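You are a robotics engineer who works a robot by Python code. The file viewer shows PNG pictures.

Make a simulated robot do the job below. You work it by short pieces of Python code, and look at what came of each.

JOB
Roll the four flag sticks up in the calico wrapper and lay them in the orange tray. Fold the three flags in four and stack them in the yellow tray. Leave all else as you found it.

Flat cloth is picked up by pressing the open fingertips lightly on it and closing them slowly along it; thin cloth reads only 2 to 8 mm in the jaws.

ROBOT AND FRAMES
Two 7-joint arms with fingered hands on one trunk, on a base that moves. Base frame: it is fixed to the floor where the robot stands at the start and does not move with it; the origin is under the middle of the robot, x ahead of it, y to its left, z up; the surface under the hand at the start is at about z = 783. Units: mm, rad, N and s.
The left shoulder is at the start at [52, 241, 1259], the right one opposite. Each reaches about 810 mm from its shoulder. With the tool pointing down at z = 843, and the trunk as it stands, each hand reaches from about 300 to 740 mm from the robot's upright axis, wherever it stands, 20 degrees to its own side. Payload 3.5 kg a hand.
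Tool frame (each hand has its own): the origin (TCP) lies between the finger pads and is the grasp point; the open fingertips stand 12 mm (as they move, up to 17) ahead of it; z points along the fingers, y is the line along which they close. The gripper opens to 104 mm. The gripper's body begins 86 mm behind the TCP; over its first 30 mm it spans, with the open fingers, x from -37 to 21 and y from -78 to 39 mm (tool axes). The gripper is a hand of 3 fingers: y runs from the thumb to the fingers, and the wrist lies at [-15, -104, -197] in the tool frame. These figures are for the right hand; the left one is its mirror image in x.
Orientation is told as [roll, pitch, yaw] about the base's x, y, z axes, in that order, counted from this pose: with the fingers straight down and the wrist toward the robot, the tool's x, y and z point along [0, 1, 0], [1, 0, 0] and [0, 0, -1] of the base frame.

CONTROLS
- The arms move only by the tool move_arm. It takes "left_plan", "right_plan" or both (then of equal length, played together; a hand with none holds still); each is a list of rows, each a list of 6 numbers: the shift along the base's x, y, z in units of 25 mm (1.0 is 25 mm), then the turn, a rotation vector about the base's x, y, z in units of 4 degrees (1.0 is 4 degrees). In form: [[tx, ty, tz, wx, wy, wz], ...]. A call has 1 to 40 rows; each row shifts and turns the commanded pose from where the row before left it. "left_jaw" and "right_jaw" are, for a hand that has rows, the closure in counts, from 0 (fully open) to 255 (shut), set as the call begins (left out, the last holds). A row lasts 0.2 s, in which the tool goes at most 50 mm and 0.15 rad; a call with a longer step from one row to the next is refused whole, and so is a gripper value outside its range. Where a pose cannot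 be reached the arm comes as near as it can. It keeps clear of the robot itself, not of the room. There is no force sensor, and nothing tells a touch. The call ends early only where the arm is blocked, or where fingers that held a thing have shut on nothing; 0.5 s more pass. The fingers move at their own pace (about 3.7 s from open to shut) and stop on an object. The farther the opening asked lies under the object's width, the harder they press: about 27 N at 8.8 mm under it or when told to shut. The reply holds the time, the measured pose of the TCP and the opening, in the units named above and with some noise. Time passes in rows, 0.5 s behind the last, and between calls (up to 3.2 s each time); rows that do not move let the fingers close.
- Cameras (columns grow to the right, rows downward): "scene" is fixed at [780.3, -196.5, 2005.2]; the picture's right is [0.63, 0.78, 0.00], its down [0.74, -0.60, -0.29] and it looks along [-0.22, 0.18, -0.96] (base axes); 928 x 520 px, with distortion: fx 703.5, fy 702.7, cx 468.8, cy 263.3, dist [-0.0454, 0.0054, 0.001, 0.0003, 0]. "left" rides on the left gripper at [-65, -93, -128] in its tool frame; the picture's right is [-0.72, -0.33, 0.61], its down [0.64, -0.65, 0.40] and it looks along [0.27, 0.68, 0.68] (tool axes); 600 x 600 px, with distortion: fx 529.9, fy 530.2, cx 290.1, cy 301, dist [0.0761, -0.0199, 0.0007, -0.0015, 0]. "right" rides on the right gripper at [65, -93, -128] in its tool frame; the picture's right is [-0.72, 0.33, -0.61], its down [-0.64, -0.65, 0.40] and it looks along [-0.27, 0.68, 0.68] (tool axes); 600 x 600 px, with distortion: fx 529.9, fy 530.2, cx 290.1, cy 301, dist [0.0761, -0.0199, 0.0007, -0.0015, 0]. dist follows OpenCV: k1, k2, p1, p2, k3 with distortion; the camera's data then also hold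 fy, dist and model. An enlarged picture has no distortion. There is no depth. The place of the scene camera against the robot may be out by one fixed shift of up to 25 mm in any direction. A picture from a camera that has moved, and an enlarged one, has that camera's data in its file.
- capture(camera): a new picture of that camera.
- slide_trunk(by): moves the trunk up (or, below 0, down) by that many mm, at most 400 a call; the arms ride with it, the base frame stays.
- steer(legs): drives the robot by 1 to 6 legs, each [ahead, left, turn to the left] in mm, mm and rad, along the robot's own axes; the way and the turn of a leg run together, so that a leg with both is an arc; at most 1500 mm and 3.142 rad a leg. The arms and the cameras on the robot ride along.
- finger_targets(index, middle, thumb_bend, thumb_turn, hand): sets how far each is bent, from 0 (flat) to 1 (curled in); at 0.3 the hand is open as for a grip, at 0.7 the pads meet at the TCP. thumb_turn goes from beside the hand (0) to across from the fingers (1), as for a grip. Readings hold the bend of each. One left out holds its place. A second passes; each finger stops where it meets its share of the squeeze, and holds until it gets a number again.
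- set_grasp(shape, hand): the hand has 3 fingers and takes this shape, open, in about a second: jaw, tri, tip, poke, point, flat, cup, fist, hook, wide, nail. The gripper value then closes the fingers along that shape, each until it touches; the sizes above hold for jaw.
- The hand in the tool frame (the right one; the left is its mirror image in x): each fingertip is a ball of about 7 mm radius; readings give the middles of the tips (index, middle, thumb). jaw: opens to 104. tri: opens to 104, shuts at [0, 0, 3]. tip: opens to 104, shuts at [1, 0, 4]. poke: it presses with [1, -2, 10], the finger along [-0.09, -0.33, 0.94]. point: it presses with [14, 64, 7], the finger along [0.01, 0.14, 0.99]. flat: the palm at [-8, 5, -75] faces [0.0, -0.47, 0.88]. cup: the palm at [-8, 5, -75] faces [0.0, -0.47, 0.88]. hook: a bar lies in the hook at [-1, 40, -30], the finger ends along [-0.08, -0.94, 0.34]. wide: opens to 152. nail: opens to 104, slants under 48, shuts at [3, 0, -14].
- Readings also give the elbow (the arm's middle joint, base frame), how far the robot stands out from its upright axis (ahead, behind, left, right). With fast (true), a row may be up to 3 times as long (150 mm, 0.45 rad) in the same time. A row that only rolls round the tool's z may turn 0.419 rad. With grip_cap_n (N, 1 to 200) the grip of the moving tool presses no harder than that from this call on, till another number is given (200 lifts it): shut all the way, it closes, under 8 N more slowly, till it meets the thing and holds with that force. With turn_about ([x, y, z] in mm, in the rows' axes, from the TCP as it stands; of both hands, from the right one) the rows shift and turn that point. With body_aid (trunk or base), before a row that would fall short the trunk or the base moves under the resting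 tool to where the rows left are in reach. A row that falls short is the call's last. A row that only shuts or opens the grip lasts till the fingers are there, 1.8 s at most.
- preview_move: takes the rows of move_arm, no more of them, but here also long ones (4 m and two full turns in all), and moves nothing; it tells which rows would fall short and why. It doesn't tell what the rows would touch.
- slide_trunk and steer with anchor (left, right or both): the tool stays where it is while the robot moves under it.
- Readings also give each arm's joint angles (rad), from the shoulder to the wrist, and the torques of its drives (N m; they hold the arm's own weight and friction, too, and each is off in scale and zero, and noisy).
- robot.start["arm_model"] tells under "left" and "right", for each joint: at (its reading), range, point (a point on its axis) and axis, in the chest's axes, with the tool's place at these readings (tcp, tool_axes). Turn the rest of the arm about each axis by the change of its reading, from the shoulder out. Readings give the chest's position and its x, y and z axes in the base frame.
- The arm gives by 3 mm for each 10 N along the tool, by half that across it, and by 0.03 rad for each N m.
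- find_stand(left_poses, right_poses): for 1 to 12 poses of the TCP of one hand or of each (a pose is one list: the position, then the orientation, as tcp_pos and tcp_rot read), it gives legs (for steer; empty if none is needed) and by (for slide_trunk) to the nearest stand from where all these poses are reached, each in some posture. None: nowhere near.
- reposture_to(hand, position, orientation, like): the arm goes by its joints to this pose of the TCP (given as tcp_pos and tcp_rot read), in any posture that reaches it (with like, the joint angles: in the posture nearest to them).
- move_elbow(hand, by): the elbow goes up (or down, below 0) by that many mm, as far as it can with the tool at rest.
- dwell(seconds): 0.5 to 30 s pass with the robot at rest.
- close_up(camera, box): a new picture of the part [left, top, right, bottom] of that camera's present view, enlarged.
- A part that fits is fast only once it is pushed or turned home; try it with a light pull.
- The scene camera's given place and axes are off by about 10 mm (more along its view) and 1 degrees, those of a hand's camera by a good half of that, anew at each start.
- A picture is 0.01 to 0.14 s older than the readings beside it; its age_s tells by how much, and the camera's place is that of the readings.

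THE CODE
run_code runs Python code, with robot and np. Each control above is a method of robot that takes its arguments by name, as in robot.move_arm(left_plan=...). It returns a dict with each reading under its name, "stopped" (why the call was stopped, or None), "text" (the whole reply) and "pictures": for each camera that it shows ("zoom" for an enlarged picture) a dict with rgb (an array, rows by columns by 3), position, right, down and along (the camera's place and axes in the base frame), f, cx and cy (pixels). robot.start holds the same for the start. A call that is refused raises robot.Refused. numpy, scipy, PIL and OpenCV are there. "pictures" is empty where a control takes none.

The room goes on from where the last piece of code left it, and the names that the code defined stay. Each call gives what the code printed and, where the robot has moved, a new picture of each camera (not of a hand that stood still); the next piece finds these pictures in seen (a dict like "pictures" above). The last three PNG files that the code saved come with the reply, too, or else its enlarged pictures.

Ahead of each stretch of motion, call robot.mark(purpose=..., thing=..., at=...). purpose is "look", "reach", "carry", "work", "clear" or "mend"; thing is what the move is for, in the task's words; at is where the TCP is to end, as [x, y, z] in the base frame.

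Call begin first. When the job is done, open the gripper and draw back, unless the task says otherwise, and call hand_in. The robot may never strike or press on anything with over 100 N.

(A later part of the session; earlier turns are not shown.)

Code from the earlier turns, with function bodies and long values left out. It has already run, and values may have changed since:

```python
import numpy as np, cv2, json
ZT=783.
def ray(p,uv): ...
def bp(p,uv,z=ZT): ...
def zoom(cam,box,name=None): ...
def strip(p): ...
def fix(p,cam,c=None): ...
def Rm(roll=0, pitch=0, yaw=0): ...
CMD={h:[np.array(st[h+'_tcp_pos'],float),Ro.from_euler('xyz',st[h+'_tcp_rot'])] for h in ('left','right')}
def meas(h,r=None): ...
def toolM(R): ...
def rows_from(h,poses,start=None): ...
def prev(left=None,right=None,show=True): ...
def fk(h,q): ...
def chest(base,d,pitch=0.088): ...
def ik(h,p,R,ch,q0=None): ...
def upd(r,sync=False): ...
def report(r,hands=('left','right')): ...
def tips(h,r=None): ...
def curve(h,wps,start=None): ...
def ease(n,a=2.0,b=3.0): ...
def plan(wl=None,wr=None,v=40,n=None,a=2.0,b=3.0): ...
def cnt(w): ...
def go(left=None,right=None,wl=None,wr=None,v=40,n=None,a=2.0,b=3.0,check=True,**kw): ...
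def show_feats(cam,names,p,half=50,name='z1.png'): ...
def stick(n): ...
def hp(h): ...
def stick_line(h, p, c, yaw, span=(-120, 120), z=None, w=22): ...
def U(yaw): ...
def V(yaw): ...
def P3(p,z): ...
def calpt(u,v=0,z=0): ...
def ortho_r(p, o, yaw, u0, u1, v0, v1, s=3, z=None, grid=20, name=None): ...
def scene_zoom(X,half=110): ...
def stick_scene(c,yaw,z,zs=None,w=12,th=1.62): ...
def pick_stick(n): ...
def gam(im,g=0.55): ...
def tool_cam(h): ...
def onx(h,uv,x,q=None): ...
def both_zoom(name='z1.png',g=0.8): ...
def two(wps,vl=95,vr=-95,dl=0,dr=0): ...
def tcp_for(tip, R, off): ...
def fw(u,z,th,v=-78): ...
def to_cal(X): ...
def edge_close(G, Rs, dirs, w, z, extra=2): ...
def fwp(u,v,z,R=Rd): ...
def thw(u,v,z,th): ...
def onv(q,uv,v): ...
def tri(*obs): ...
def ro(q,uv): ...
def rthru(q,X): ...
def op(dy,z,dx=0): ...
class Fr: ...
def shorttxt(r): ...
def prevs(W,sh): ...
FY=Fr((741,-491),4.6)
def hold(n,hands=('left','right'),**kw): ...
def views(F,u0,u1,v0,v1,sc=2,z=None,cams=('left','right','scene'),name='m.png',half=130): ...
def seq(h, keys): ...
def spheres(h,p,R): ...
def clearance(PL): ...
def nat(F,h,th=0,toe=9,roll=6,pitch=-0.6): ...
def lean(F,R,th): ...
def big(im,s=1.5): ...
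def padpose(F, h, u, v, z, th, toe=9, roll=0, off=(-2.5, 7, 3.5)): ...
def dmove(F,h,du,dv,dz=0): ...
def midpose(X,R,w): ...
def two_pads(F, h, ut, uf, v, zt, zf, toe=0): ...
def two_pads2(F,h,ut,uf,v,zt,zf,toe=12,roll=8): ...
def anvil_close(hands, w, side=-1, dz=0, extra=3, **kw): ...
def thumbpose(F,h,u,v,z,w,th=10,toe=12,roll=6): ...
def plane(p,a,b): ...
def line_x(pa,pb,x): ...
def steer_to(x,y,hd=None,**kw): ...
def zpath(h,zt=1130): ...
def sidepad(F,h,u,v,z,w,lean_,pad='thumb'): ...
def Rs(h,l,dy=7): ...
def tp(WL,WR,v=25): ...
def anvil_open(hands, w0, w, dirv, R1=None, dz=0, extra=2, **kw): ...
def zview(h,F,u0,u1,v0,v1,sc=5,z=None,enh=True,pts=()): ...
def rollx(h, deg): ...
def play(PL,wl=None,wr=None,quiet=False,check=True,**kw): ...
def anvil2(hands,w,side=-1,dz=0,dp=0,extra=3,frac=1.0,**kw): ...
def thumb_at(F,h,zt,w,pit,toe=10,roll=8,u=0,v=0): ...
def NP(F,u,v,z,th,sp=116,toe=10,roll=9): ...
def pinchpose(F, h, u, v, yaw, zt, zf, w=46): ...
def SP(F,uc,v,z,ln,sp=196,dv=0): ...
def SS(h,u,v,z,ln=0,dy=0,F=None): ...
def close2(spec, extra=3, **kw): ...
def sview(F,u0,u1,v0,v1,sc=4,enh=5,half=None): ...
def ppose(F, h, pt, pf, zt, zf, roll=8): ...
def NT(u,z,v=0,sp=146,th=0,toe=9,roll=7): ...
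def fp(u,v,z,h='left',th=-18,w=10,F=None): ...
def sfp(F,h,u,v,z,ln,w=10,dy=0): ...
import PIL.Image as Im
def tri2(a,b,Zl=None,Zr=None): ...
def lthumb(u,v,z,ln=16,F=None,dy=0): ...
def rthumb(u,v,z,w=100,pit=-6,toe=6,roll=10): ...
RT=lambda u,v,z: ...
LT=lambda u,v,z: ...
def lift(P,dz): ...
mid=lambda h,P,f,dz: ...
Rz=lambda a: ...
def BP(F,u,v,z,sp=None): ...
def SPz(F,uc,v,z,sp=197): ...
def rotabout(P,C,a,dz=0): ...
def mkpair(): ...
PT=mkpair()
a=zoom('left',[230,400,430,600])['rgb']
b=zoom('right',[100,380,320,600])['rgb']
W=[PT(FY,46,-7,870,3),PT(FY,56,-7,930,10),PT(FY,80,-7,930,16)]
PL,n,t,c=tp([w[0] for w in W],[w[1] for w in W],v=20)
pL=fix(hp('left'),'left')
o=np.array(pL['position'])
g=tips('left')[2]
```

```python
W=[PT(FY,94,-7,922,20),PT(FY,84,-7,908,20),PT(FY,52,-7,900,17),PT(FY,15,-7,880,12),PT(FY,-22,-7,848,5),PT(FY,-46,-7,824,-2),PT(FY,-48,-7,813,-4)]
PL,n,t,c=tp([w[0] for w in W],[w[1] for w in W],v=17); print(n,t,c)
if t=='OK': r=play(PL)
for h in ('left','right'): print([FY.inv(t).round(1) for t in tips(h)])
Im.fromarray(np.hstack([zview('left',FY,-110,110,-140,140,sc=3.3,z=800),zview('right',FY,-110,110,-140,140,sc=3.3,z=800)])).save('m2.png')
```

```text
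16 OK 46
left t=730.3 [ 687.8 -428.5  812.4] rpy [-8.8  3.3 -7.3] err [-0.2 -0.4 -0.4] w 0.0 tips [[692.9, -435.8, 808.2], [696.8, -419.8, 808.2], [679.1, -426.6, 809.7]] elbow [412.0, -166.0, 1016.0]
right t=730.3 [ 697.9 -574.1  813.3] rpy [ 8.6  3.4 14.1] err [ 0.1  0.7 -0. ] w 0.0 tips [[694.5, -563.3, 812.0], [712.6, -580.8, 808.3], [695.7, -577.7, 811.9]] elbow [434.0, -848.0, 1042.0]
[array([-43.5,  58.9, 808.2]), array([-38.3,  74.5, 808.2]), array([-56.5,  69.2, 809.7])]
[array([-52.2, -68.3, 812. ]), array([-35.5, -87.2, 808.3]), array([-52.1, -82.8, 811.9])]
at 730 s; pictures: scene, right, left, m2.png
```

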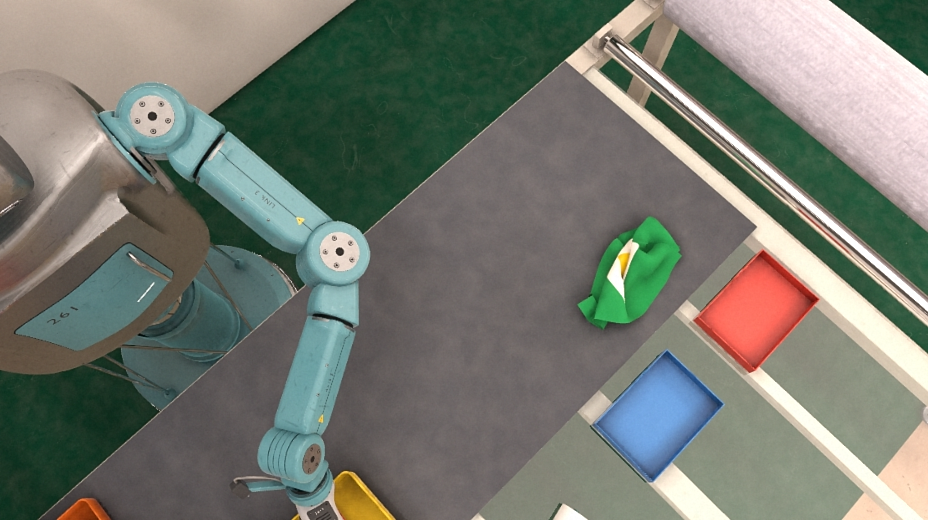

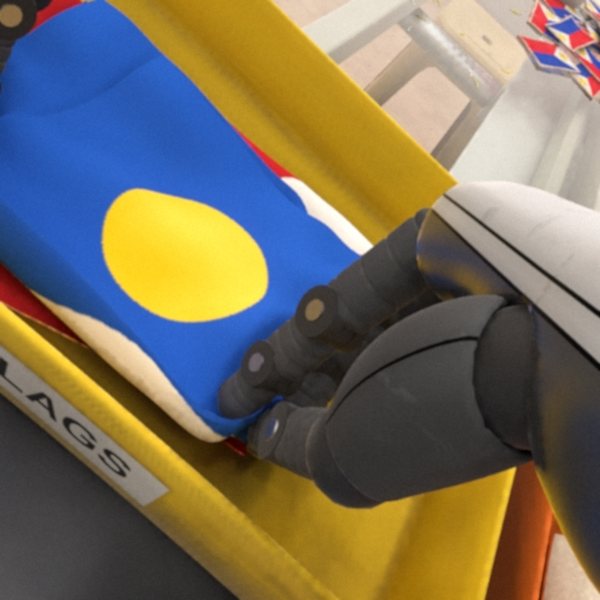

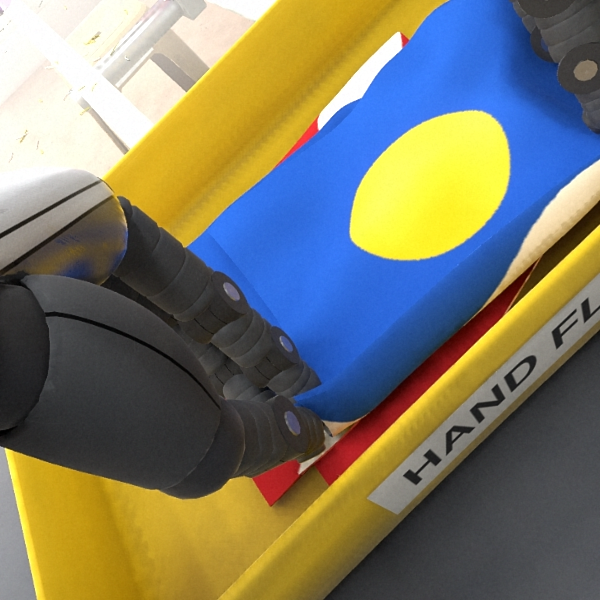

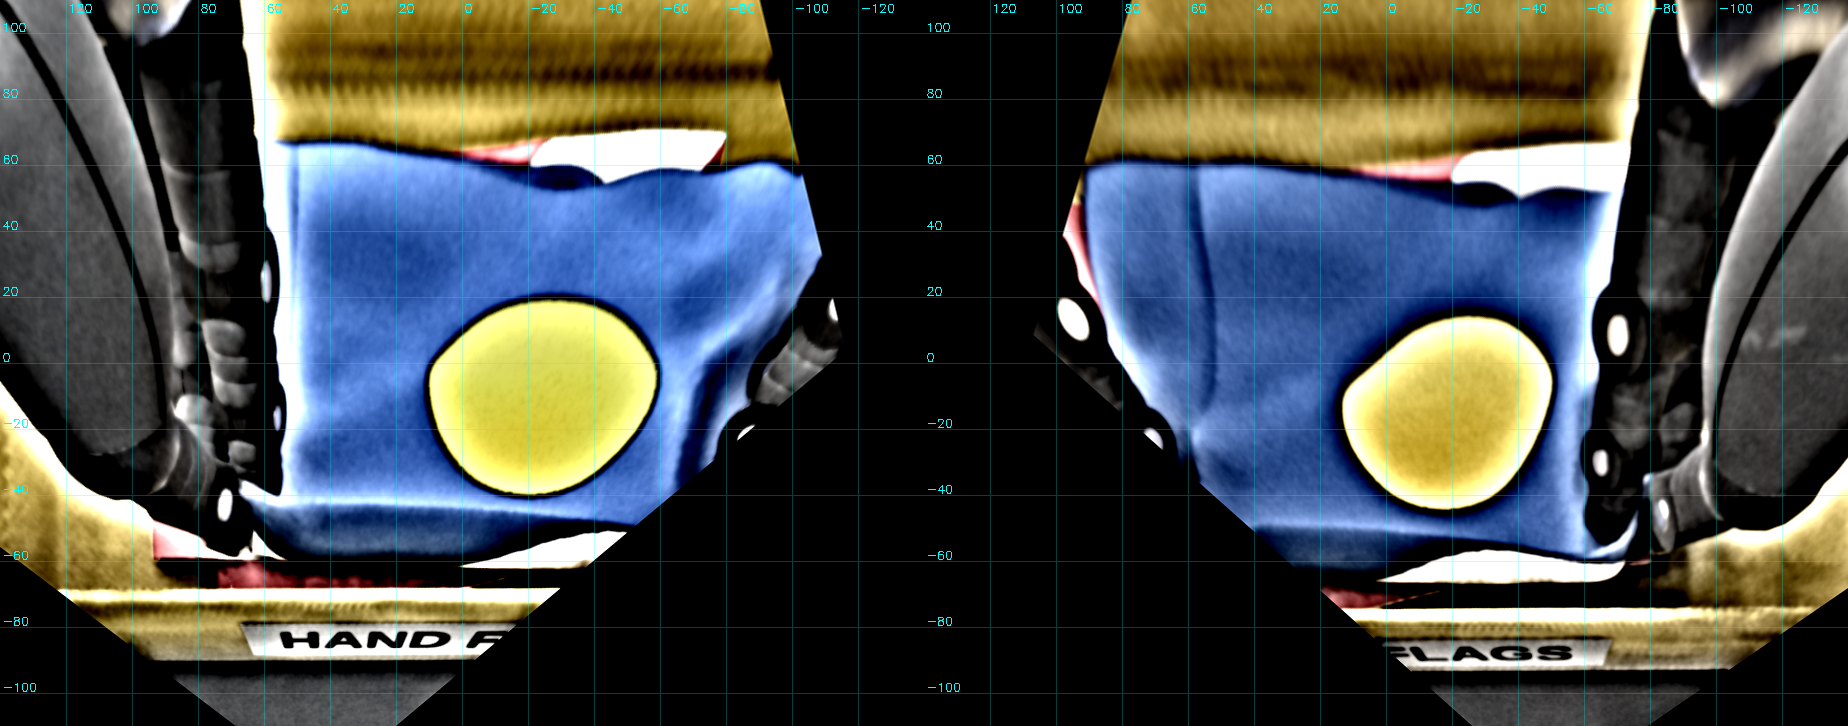

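```python
robot.mark(purpose='clear',thing='blue flag',at=[float(x) for x in FY(-40,-90,905)])
du=FY(1,0,0)-FY(0,0,0)
r=anvil_open(('left','right'),0,22,{'left':du,'right':du},dz=1,extra=1,quiet=True)
cl,cr=tuple(CMD['left']),tuple(CMD['right'])
e=NT(-35,900,v=0,sp=190)
PL,n,t,c=tp([lift(cl,35),e[0]],[lift(cr,35),e[1]],v=24); print(n,t,c)
r=play(PL)
Im.fromarray(np.hstack([zview('left',FY,-110,110,-140,140,sc=3.3,z=800,enh=False),zview('right',FY,-110,110,-140,140,sc=3.3,z=800,enh=False)])).save('m2.png')
```

```text
7 OK 46
left t=733.3 [ 698.7 -399.   899.5] rpy [-6.8 -0.1 -5.5] err [ 0.2  0.1 -0.5] w 21.8 tips [[716.5, -407.8, 896.5], [717.0, -390.1, 893.7], [679.5, -397.7, 896.2]] elbow [418.0, -141.0, 1051.0]
right t=733.3 [ 713.7 -588.2  899.5] rpy [ 7.2  0.  12.5] err [-0.   0.3 -0.5] w 22.8 tips [[729.9, -577.6, 895.7], [733.7, -595.0, 894.0], [695.0, -592.0, 896.5]] elbow [439.0, -862.0, 1080.0]
at 733 s; pictures: scene, right, left, m2.png
```

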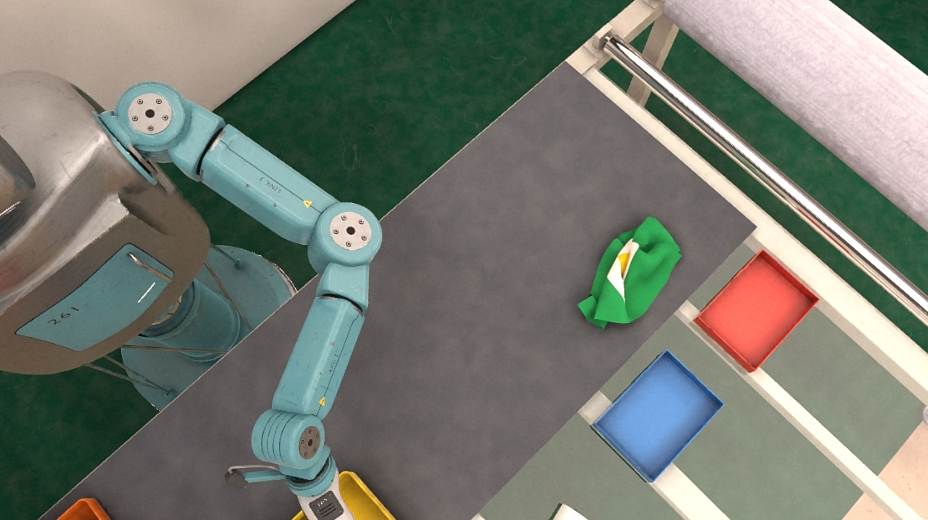

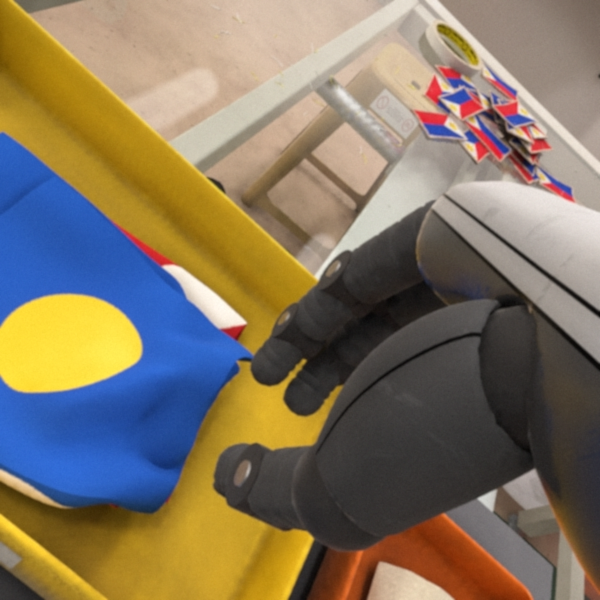

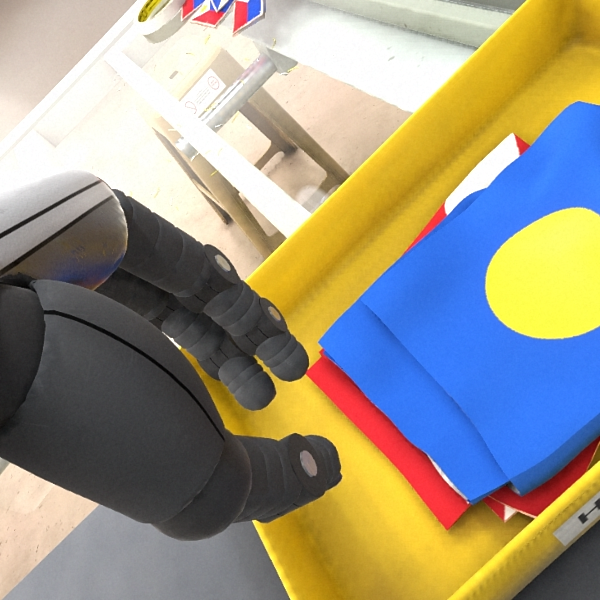

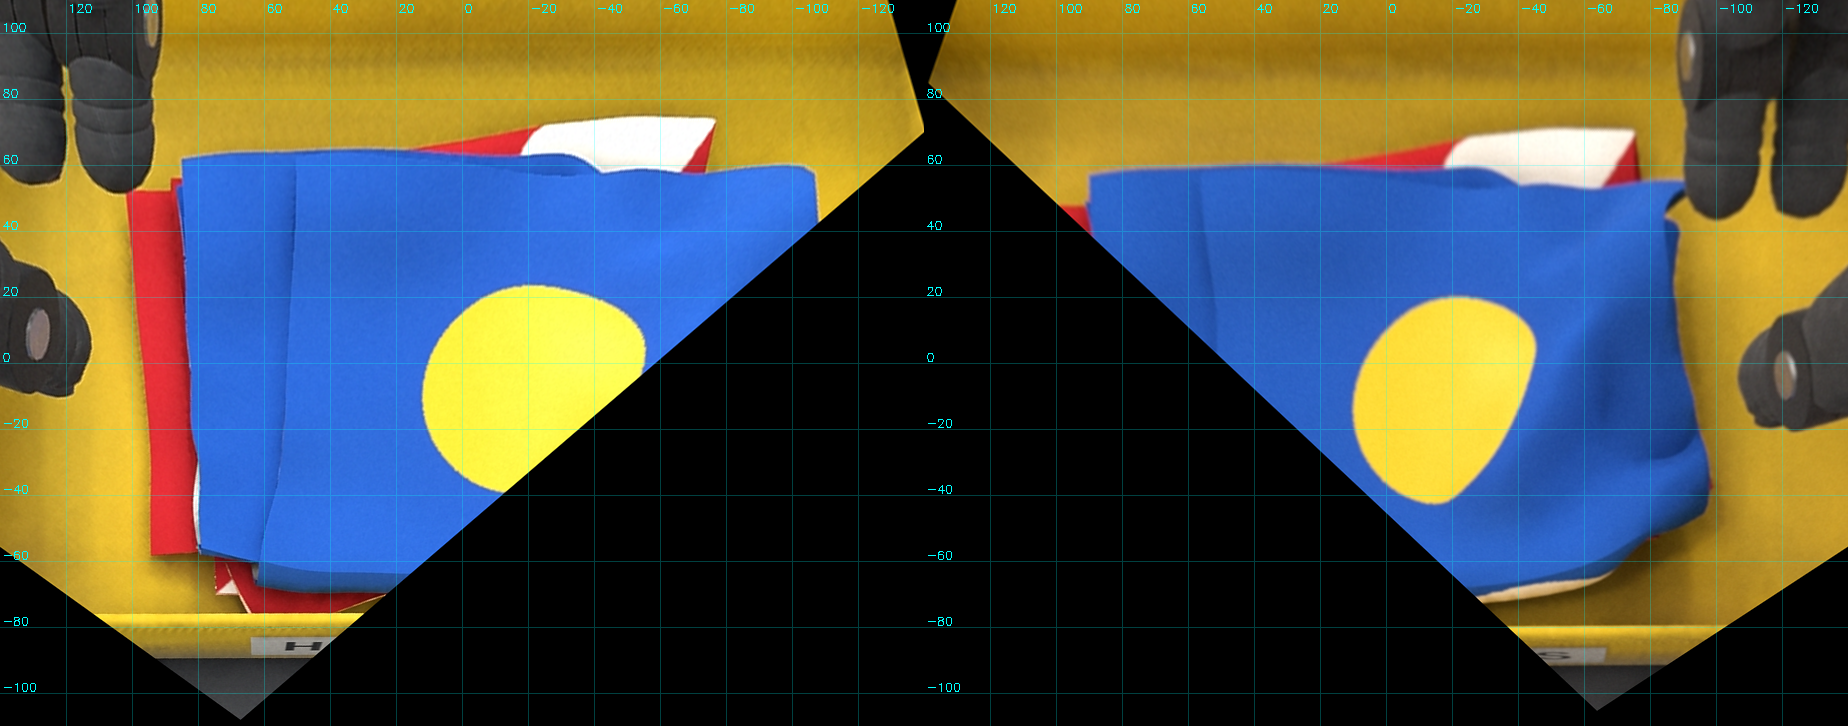

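```python
Pr=thumb_at(FY,'right',799.3,22,-17,toe=6,roll=10,u=24,v=-82)
Pl,wl=ppose(FY,'left',(10,38),(48,38),801.8,800.8,roll=8); print(wl)
PL,n,t,c=tp([lift(Pl,30),lift(Pl,8),Pl],[(Pr[0]+[0,-8,35],Pr[1]),lift(Pr,8),Pr],v=20); print(n,t,clearance(PL))
robot.mark(purpose='work',thing='blue flag: smooth the top layer',at=[float(x) for x in Pl[0]])
if t=='OK' and c>4:
    r=play(PL)
    for h in ('left','right'): print(r[h+'_fingertips'],[FY.inv(t).round(1) for t in tips(h)])
```

```text
21.873066958946424
11 OK [77, 72, 66, 59, 53, 47, 42, 36, 32, 32, 32]
left t=736.0 [ 765.7 -456.   806.6] rpy [ -8.   -1.5 -12.5] err [ 0.  -0.3  0.9] w 22.4 tips [[782.4, -466.9, 804.2], [784.4, -449.2, 803.0], [746.9, -452.5, 802.9]] elbow [429.0, -250.0, 1032.0]
right t=736.0 [ 787.4 -567.6  807.7] rpy [ 10.2 -17.   10.3] err [-0.5  0.7  0. ] w 22.8 tips [[804.2, -557.4, 809.7], [808.1, -574.7, 807.2], [770.2, -570.2, 799.3]] elbow [433.0, -822.0, 1013.0]
[[-6.6, 18.6, 3.8], [11.1, 16.7, 2.5], [-0.2, -19.2, 3.3]] [array([ 43.2,  20.7, 804.2]), array([ 46.6,  38.1, 803. ]), array([  9. ,  37.9, 802.9])]
[[6.3, 18.1, 4.6], [-11.6, 18.1, 4.1], [0.0, -19.1, 3.0]] [array([ 57.6, -71.3, 809.7]), array([ 60.2, -88.8, 807.2]), array([ 22.7, -81.3, 799.3])]
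at 736 s; pictures: scene, right, left
```

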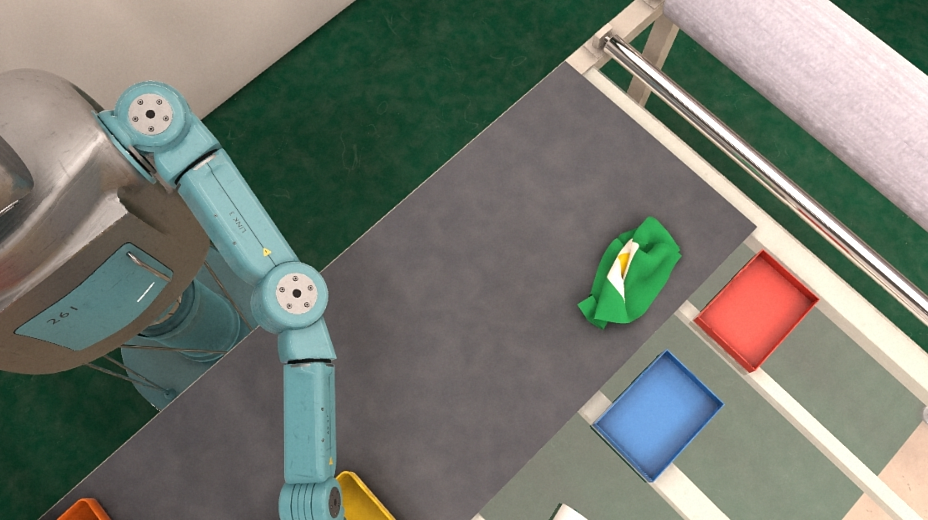

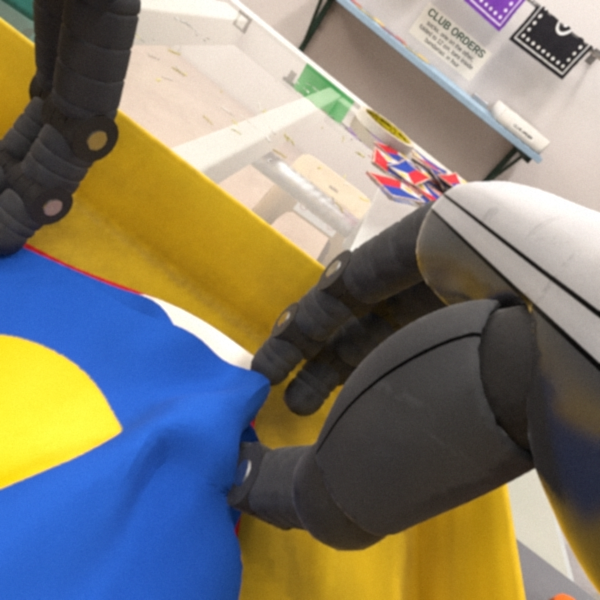

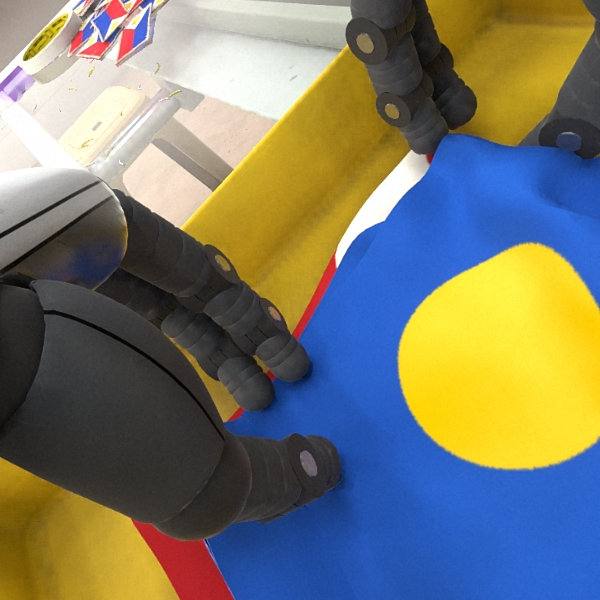

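```python
Pr=thumb_at(FY,'right',796.3,22,-17,toe=6,roll=10,u=24,v=-80)
r=play({'right':seq('right',[(2,*Pr)])})
print(r['right_fingertips'],[FY.inv(t).round(1) for t in tips('right')])
a=zoom('right',[140,340,340,560])['rgb']; Im.fromarray(gam(a,0.7)).save('z.png')
```

```text
right t=736.9 [ 786.7 -566.4  806.5] rpy [ 10.2 -17.   10.3] err [-1.  -0.1  1.8] w 23.2 tips [[803.5, -556.2, 808.5], [807.4, -573.5, 806.0], [770.3, -568.6, 798.2]] elbow [433.0, -821.0, 1012.0]
[[6.3, 18.1, 4.6], [-11.6, 18.1, 4.1], [0.2, -18.2, 3.2]] [array([ 57. , -70. , 808.5]), array([ 59.6, -87.6, 806. ]), array([ 23. , -79.7, 798.2])]
at 737 s; pictures: scene, z.png
```

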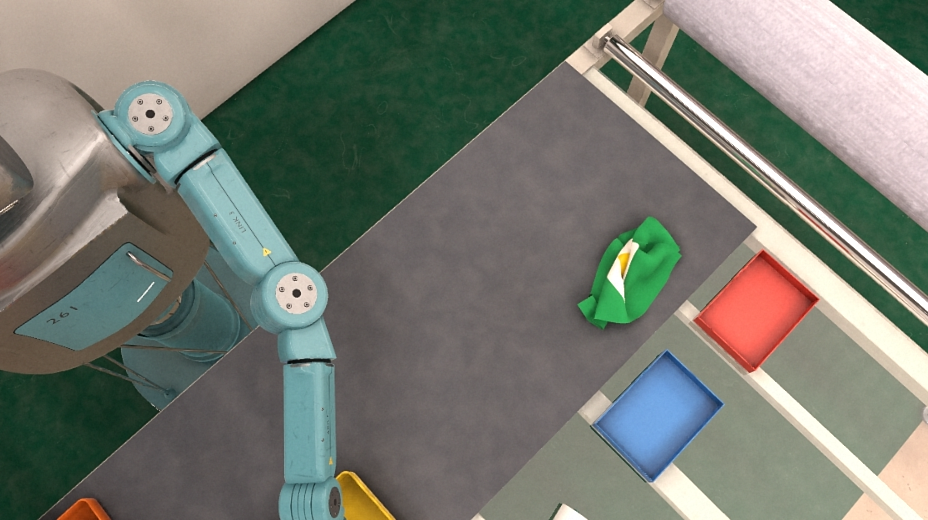

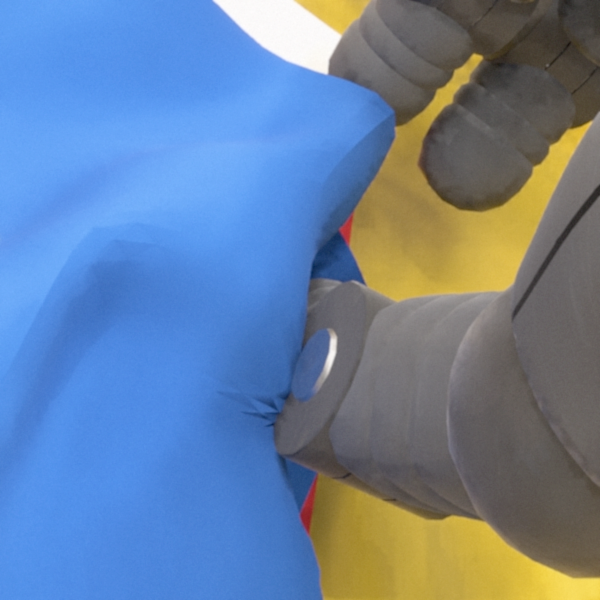

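```python
e=(dmove(FY,'left',0,20,0),CMD['left'][1])
r=play({'left':seq('left',[(6,*e),(1,*e)])})
print([FY.inv(t).round(1) for t in tips('left')])
Im.fromarray(np.hstack([zview('left',FY,-110,110,-140,140,sc=3.3,z=800),zview('right',FY,-110,110,-140,140,sc=3.3,z=800)])).save('m2.png')
```

```text
left t=739.0 [ 763.5 -436.7  806.7] rpy [ -8.1  -1.4 -12.3] err [-0.6 -0.9  1. ] w 20.6 tips [[780.2, -447.6, 804.3], [783.3, -429.5, 801.3], [745.5, -434.0, 803.2]] elbow [427.0, -230.0, 1028.0]
[array([ 42.6,  40.1, 804.3]), array([ 47.1,  57.9, 801.3]), array([  9.1,  56.4, 803.2])]
at 739 s; pictures: scene, left, m2.png
```

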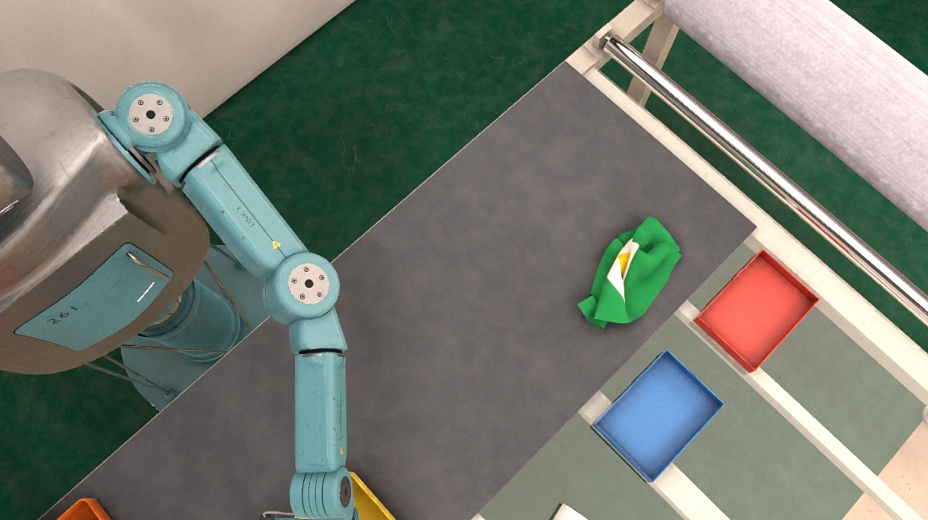

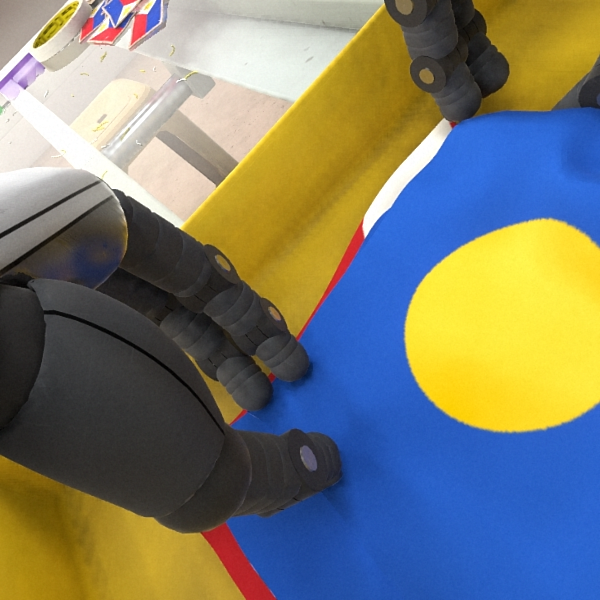

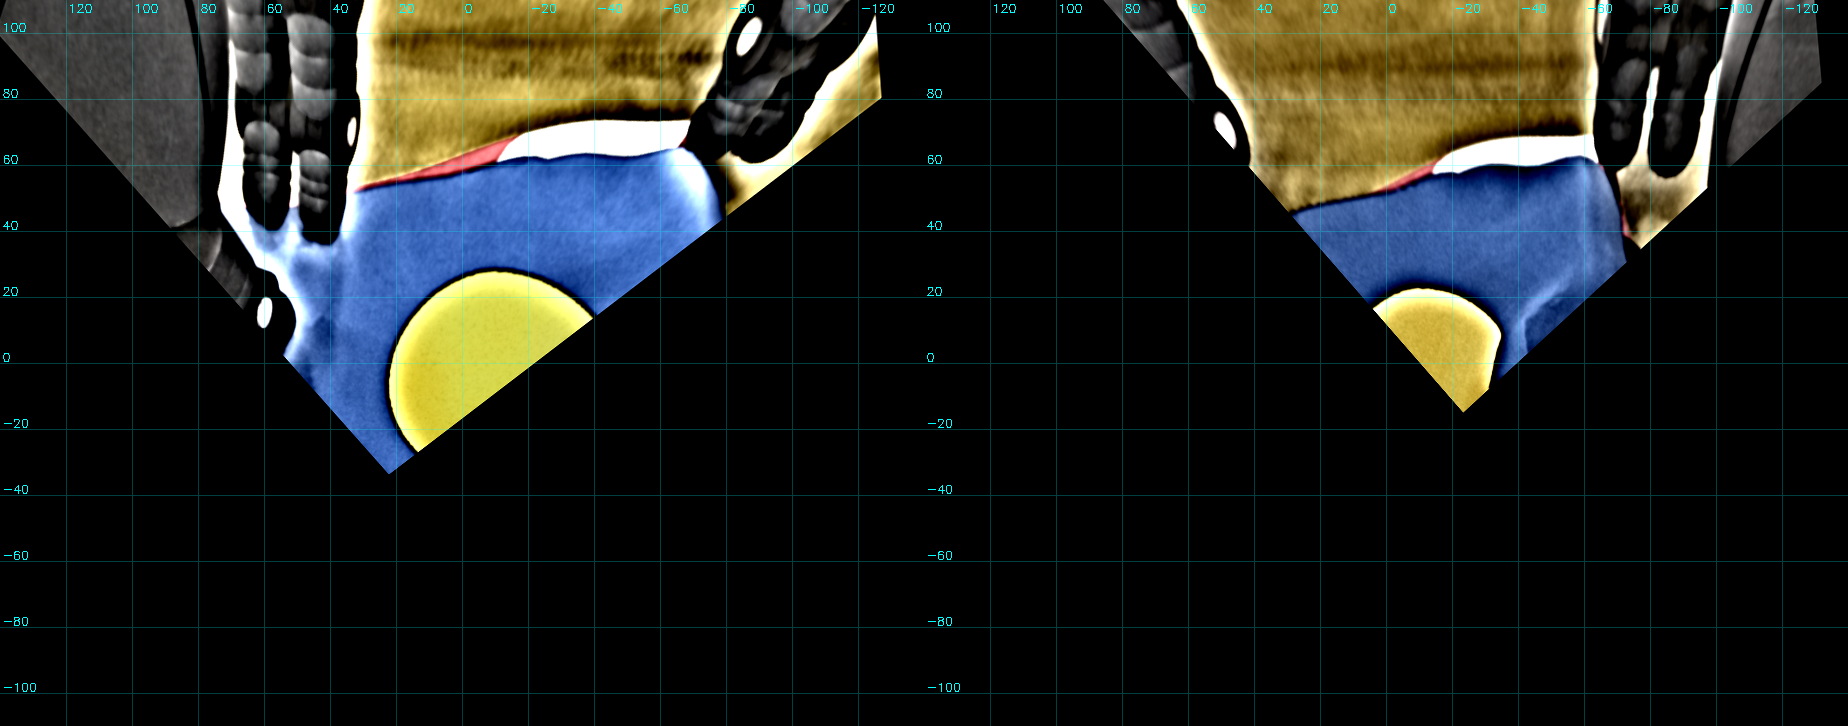

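```python
robot.mark(purpose='clear',thing='blue flag',at=[float(x) for x in FY(-35,-95,900)])
cl,cr=tuple(CMD['left']),tuple(CMD['right'])
e=NT(-45,905,v=0,sp=170)
PL,n,t,c=tp([lift(cl,30),e[0]],[(dmove(FY,'right',0,-10,30),cr[1]),e[1]],v=26); print(n,t,c)
r=play(PL)
Im.fromarray(np.hstack([zview('left',FY,-110,110,-140,140,sc=3.3,z=802,enh=False),zview('right',FY,-110,110,-140,140,sc=3.3,z=802,enh=False)])).save('m2.png')
```

```text
9 OK 51
left t=741.3 [ 689.5 -409.6  904.8] rpy [-7.1 -0.2 -5.3] err [ 0.2  0.3 -0.2] w 21.2 tips [[707.4, -418.3, 901.9], [708.0, -401.0, 899.8], [671.1, -408.4, 901.9]] elbow [418.0, -143.0, 1053.0]
right t=741.3 [ 702.4 -579.   904.6] rpy [ 6.8  0.  12.4] err [-0.6  0.3 -0.4] w 22.0 tips [[718.6, -568.5, 900.8], [722.4, -585.9, 899.2], [683.8, -583.6, 901.9]] elbow [439.0, -861.0, 1082.0]
at 741 s; pictures: scene, right, left, m2.png
```

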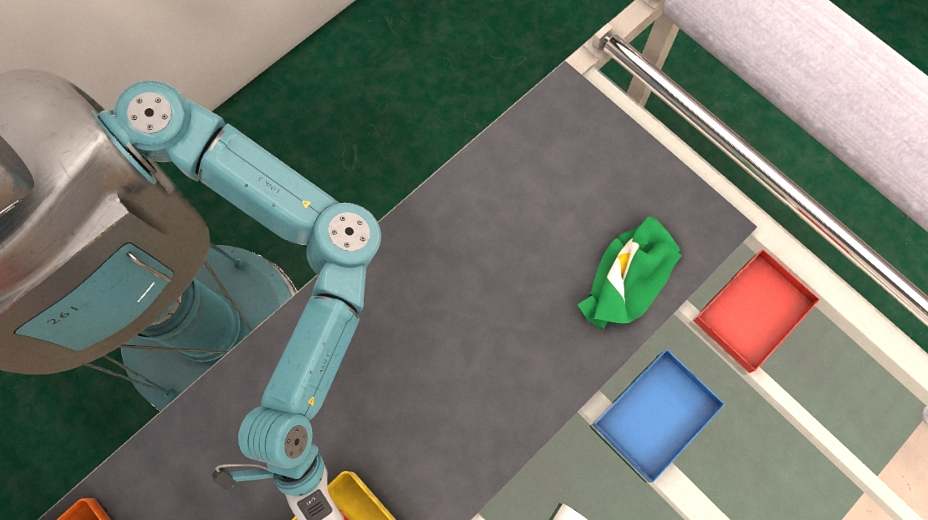

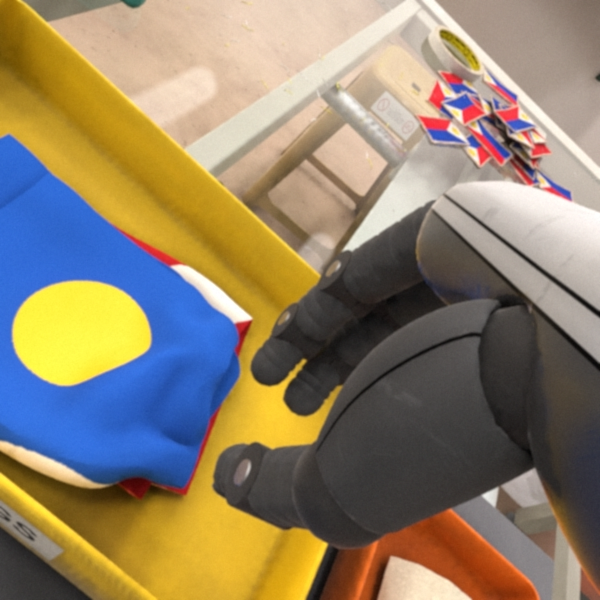

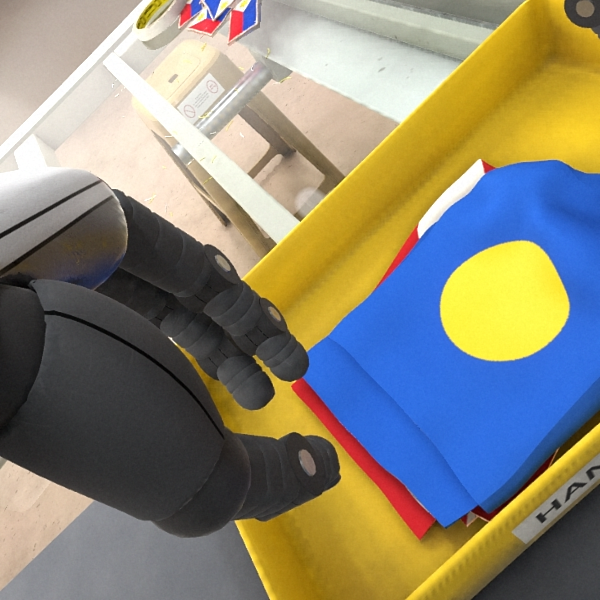

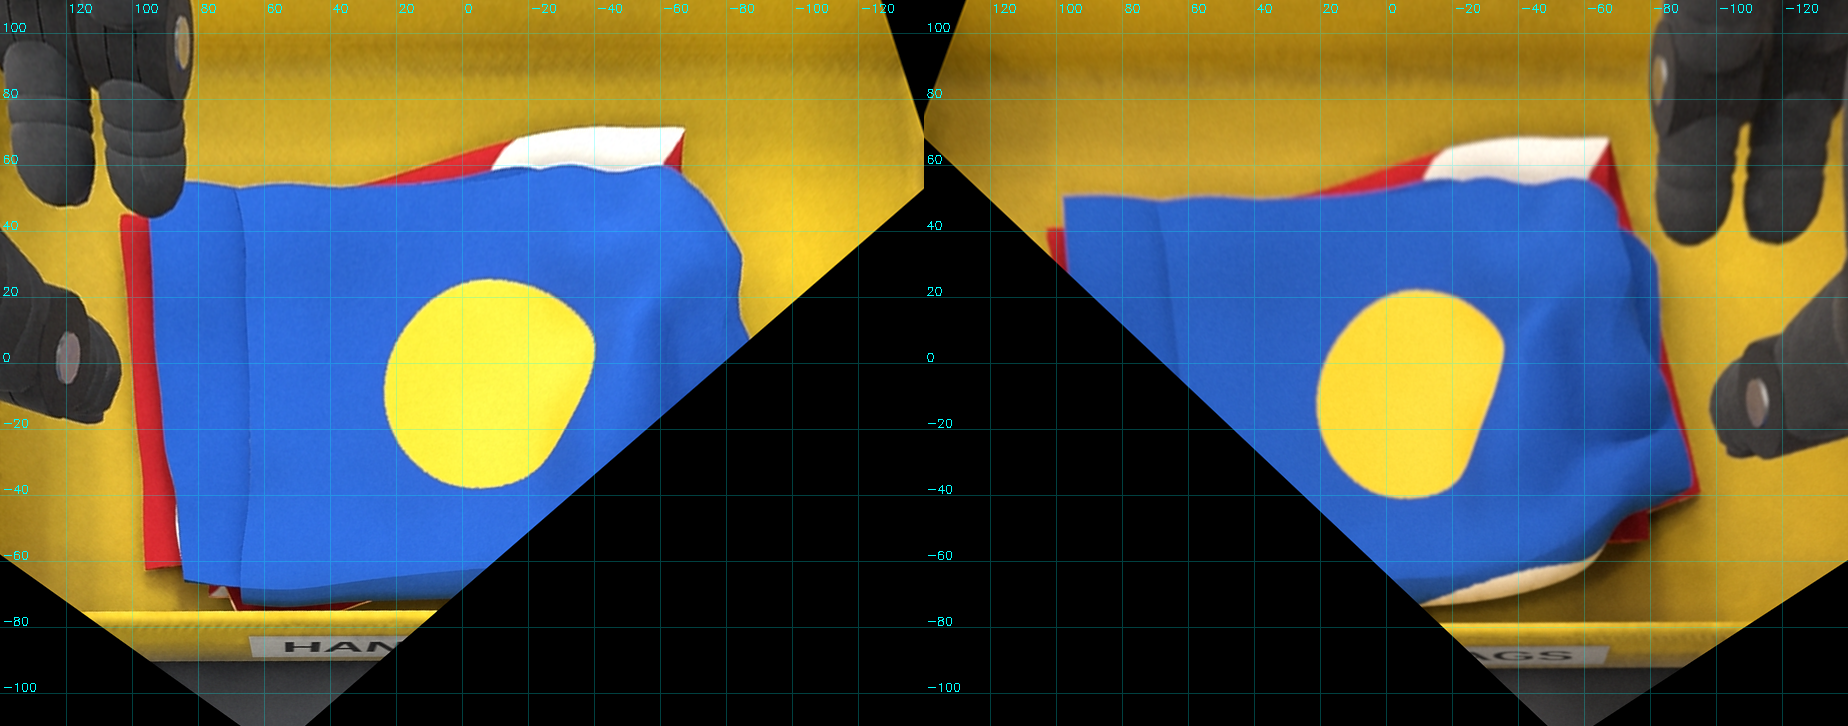

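```python
FG=Fr((690,240),4.5)
q=scene_zoom(FG(0,0,ZT),62)
im=FG.view(q,-110,110,-150,150,sc=5,z=795)
Im.fromarray(gam(im,0.8)).save('g.png')
print(q['position'])
```

```text
[ 775.48952361 -197.76900194 1993.53630085]
at 741 s; pictures: g.png
```

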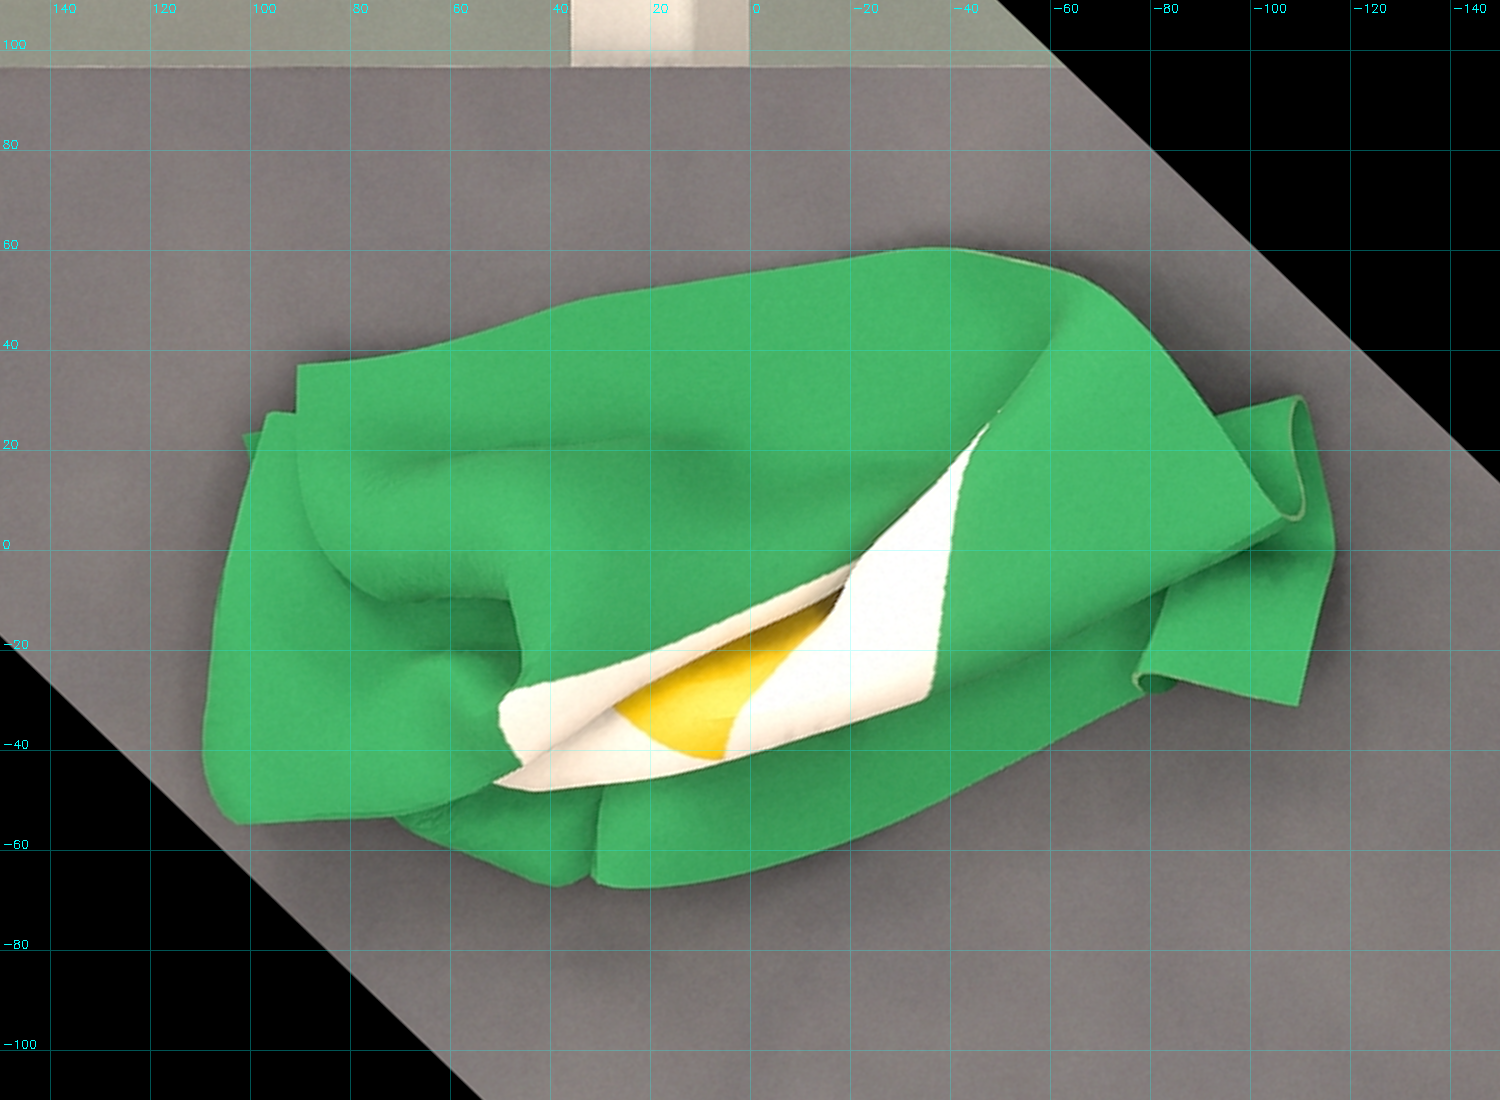

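```python
robot.mark(purpose='reach',thing='green flag',at=[float(x) for x in FG(-20,-100,800)])
r=steer_to(24,157,0.074)
print(FG.inv(CMD['left'][0]),FG.inv(CMD['right'][0]))
a=hp('left')['rgb']; b=hp('right')['rgb']
Im.fromarray(np.hstack([cv2.resize(a,(950,950),interpolation=cv2.INTER_CUBIC),cv2.resize(b,(950,950),interpolation=cv2.INTER_CUBIC)])).save('m2.png')
```

```text
leg [-9.8000e+00  6.5076e+02  1.0000e-02] -> [18.5, 143.1, 0.093] None
left t=744.9 [628.5 238.  904.5] rpy [-7.1 -0.2 -3.6] err [0. 0. 0.] w 21.2 tips [[646.6, 229.8, 901.6], [646.7, 247.1, 899.5], [610.1, 238.6, 901.6]] elbow [350.0, 497.0, 1053.0]
right t=744.9 [646.7  69.4 904.6] rpy [ 6.8 -0.1 14.1] err [0. 0. 0.] w 22.0 tips [[662.6, 80.4, 900.8], [667.0, 63.1, 899.2], [628.2, 64.3, 901.9]] elbow [392.0, -220.0, 1082.0]
[-61.46733422   2.83139972 904.5       ] [ -56.55164228 -166.67681829  904.6       ]
at 745 s; pictures: scene, right, left, m2.png
```

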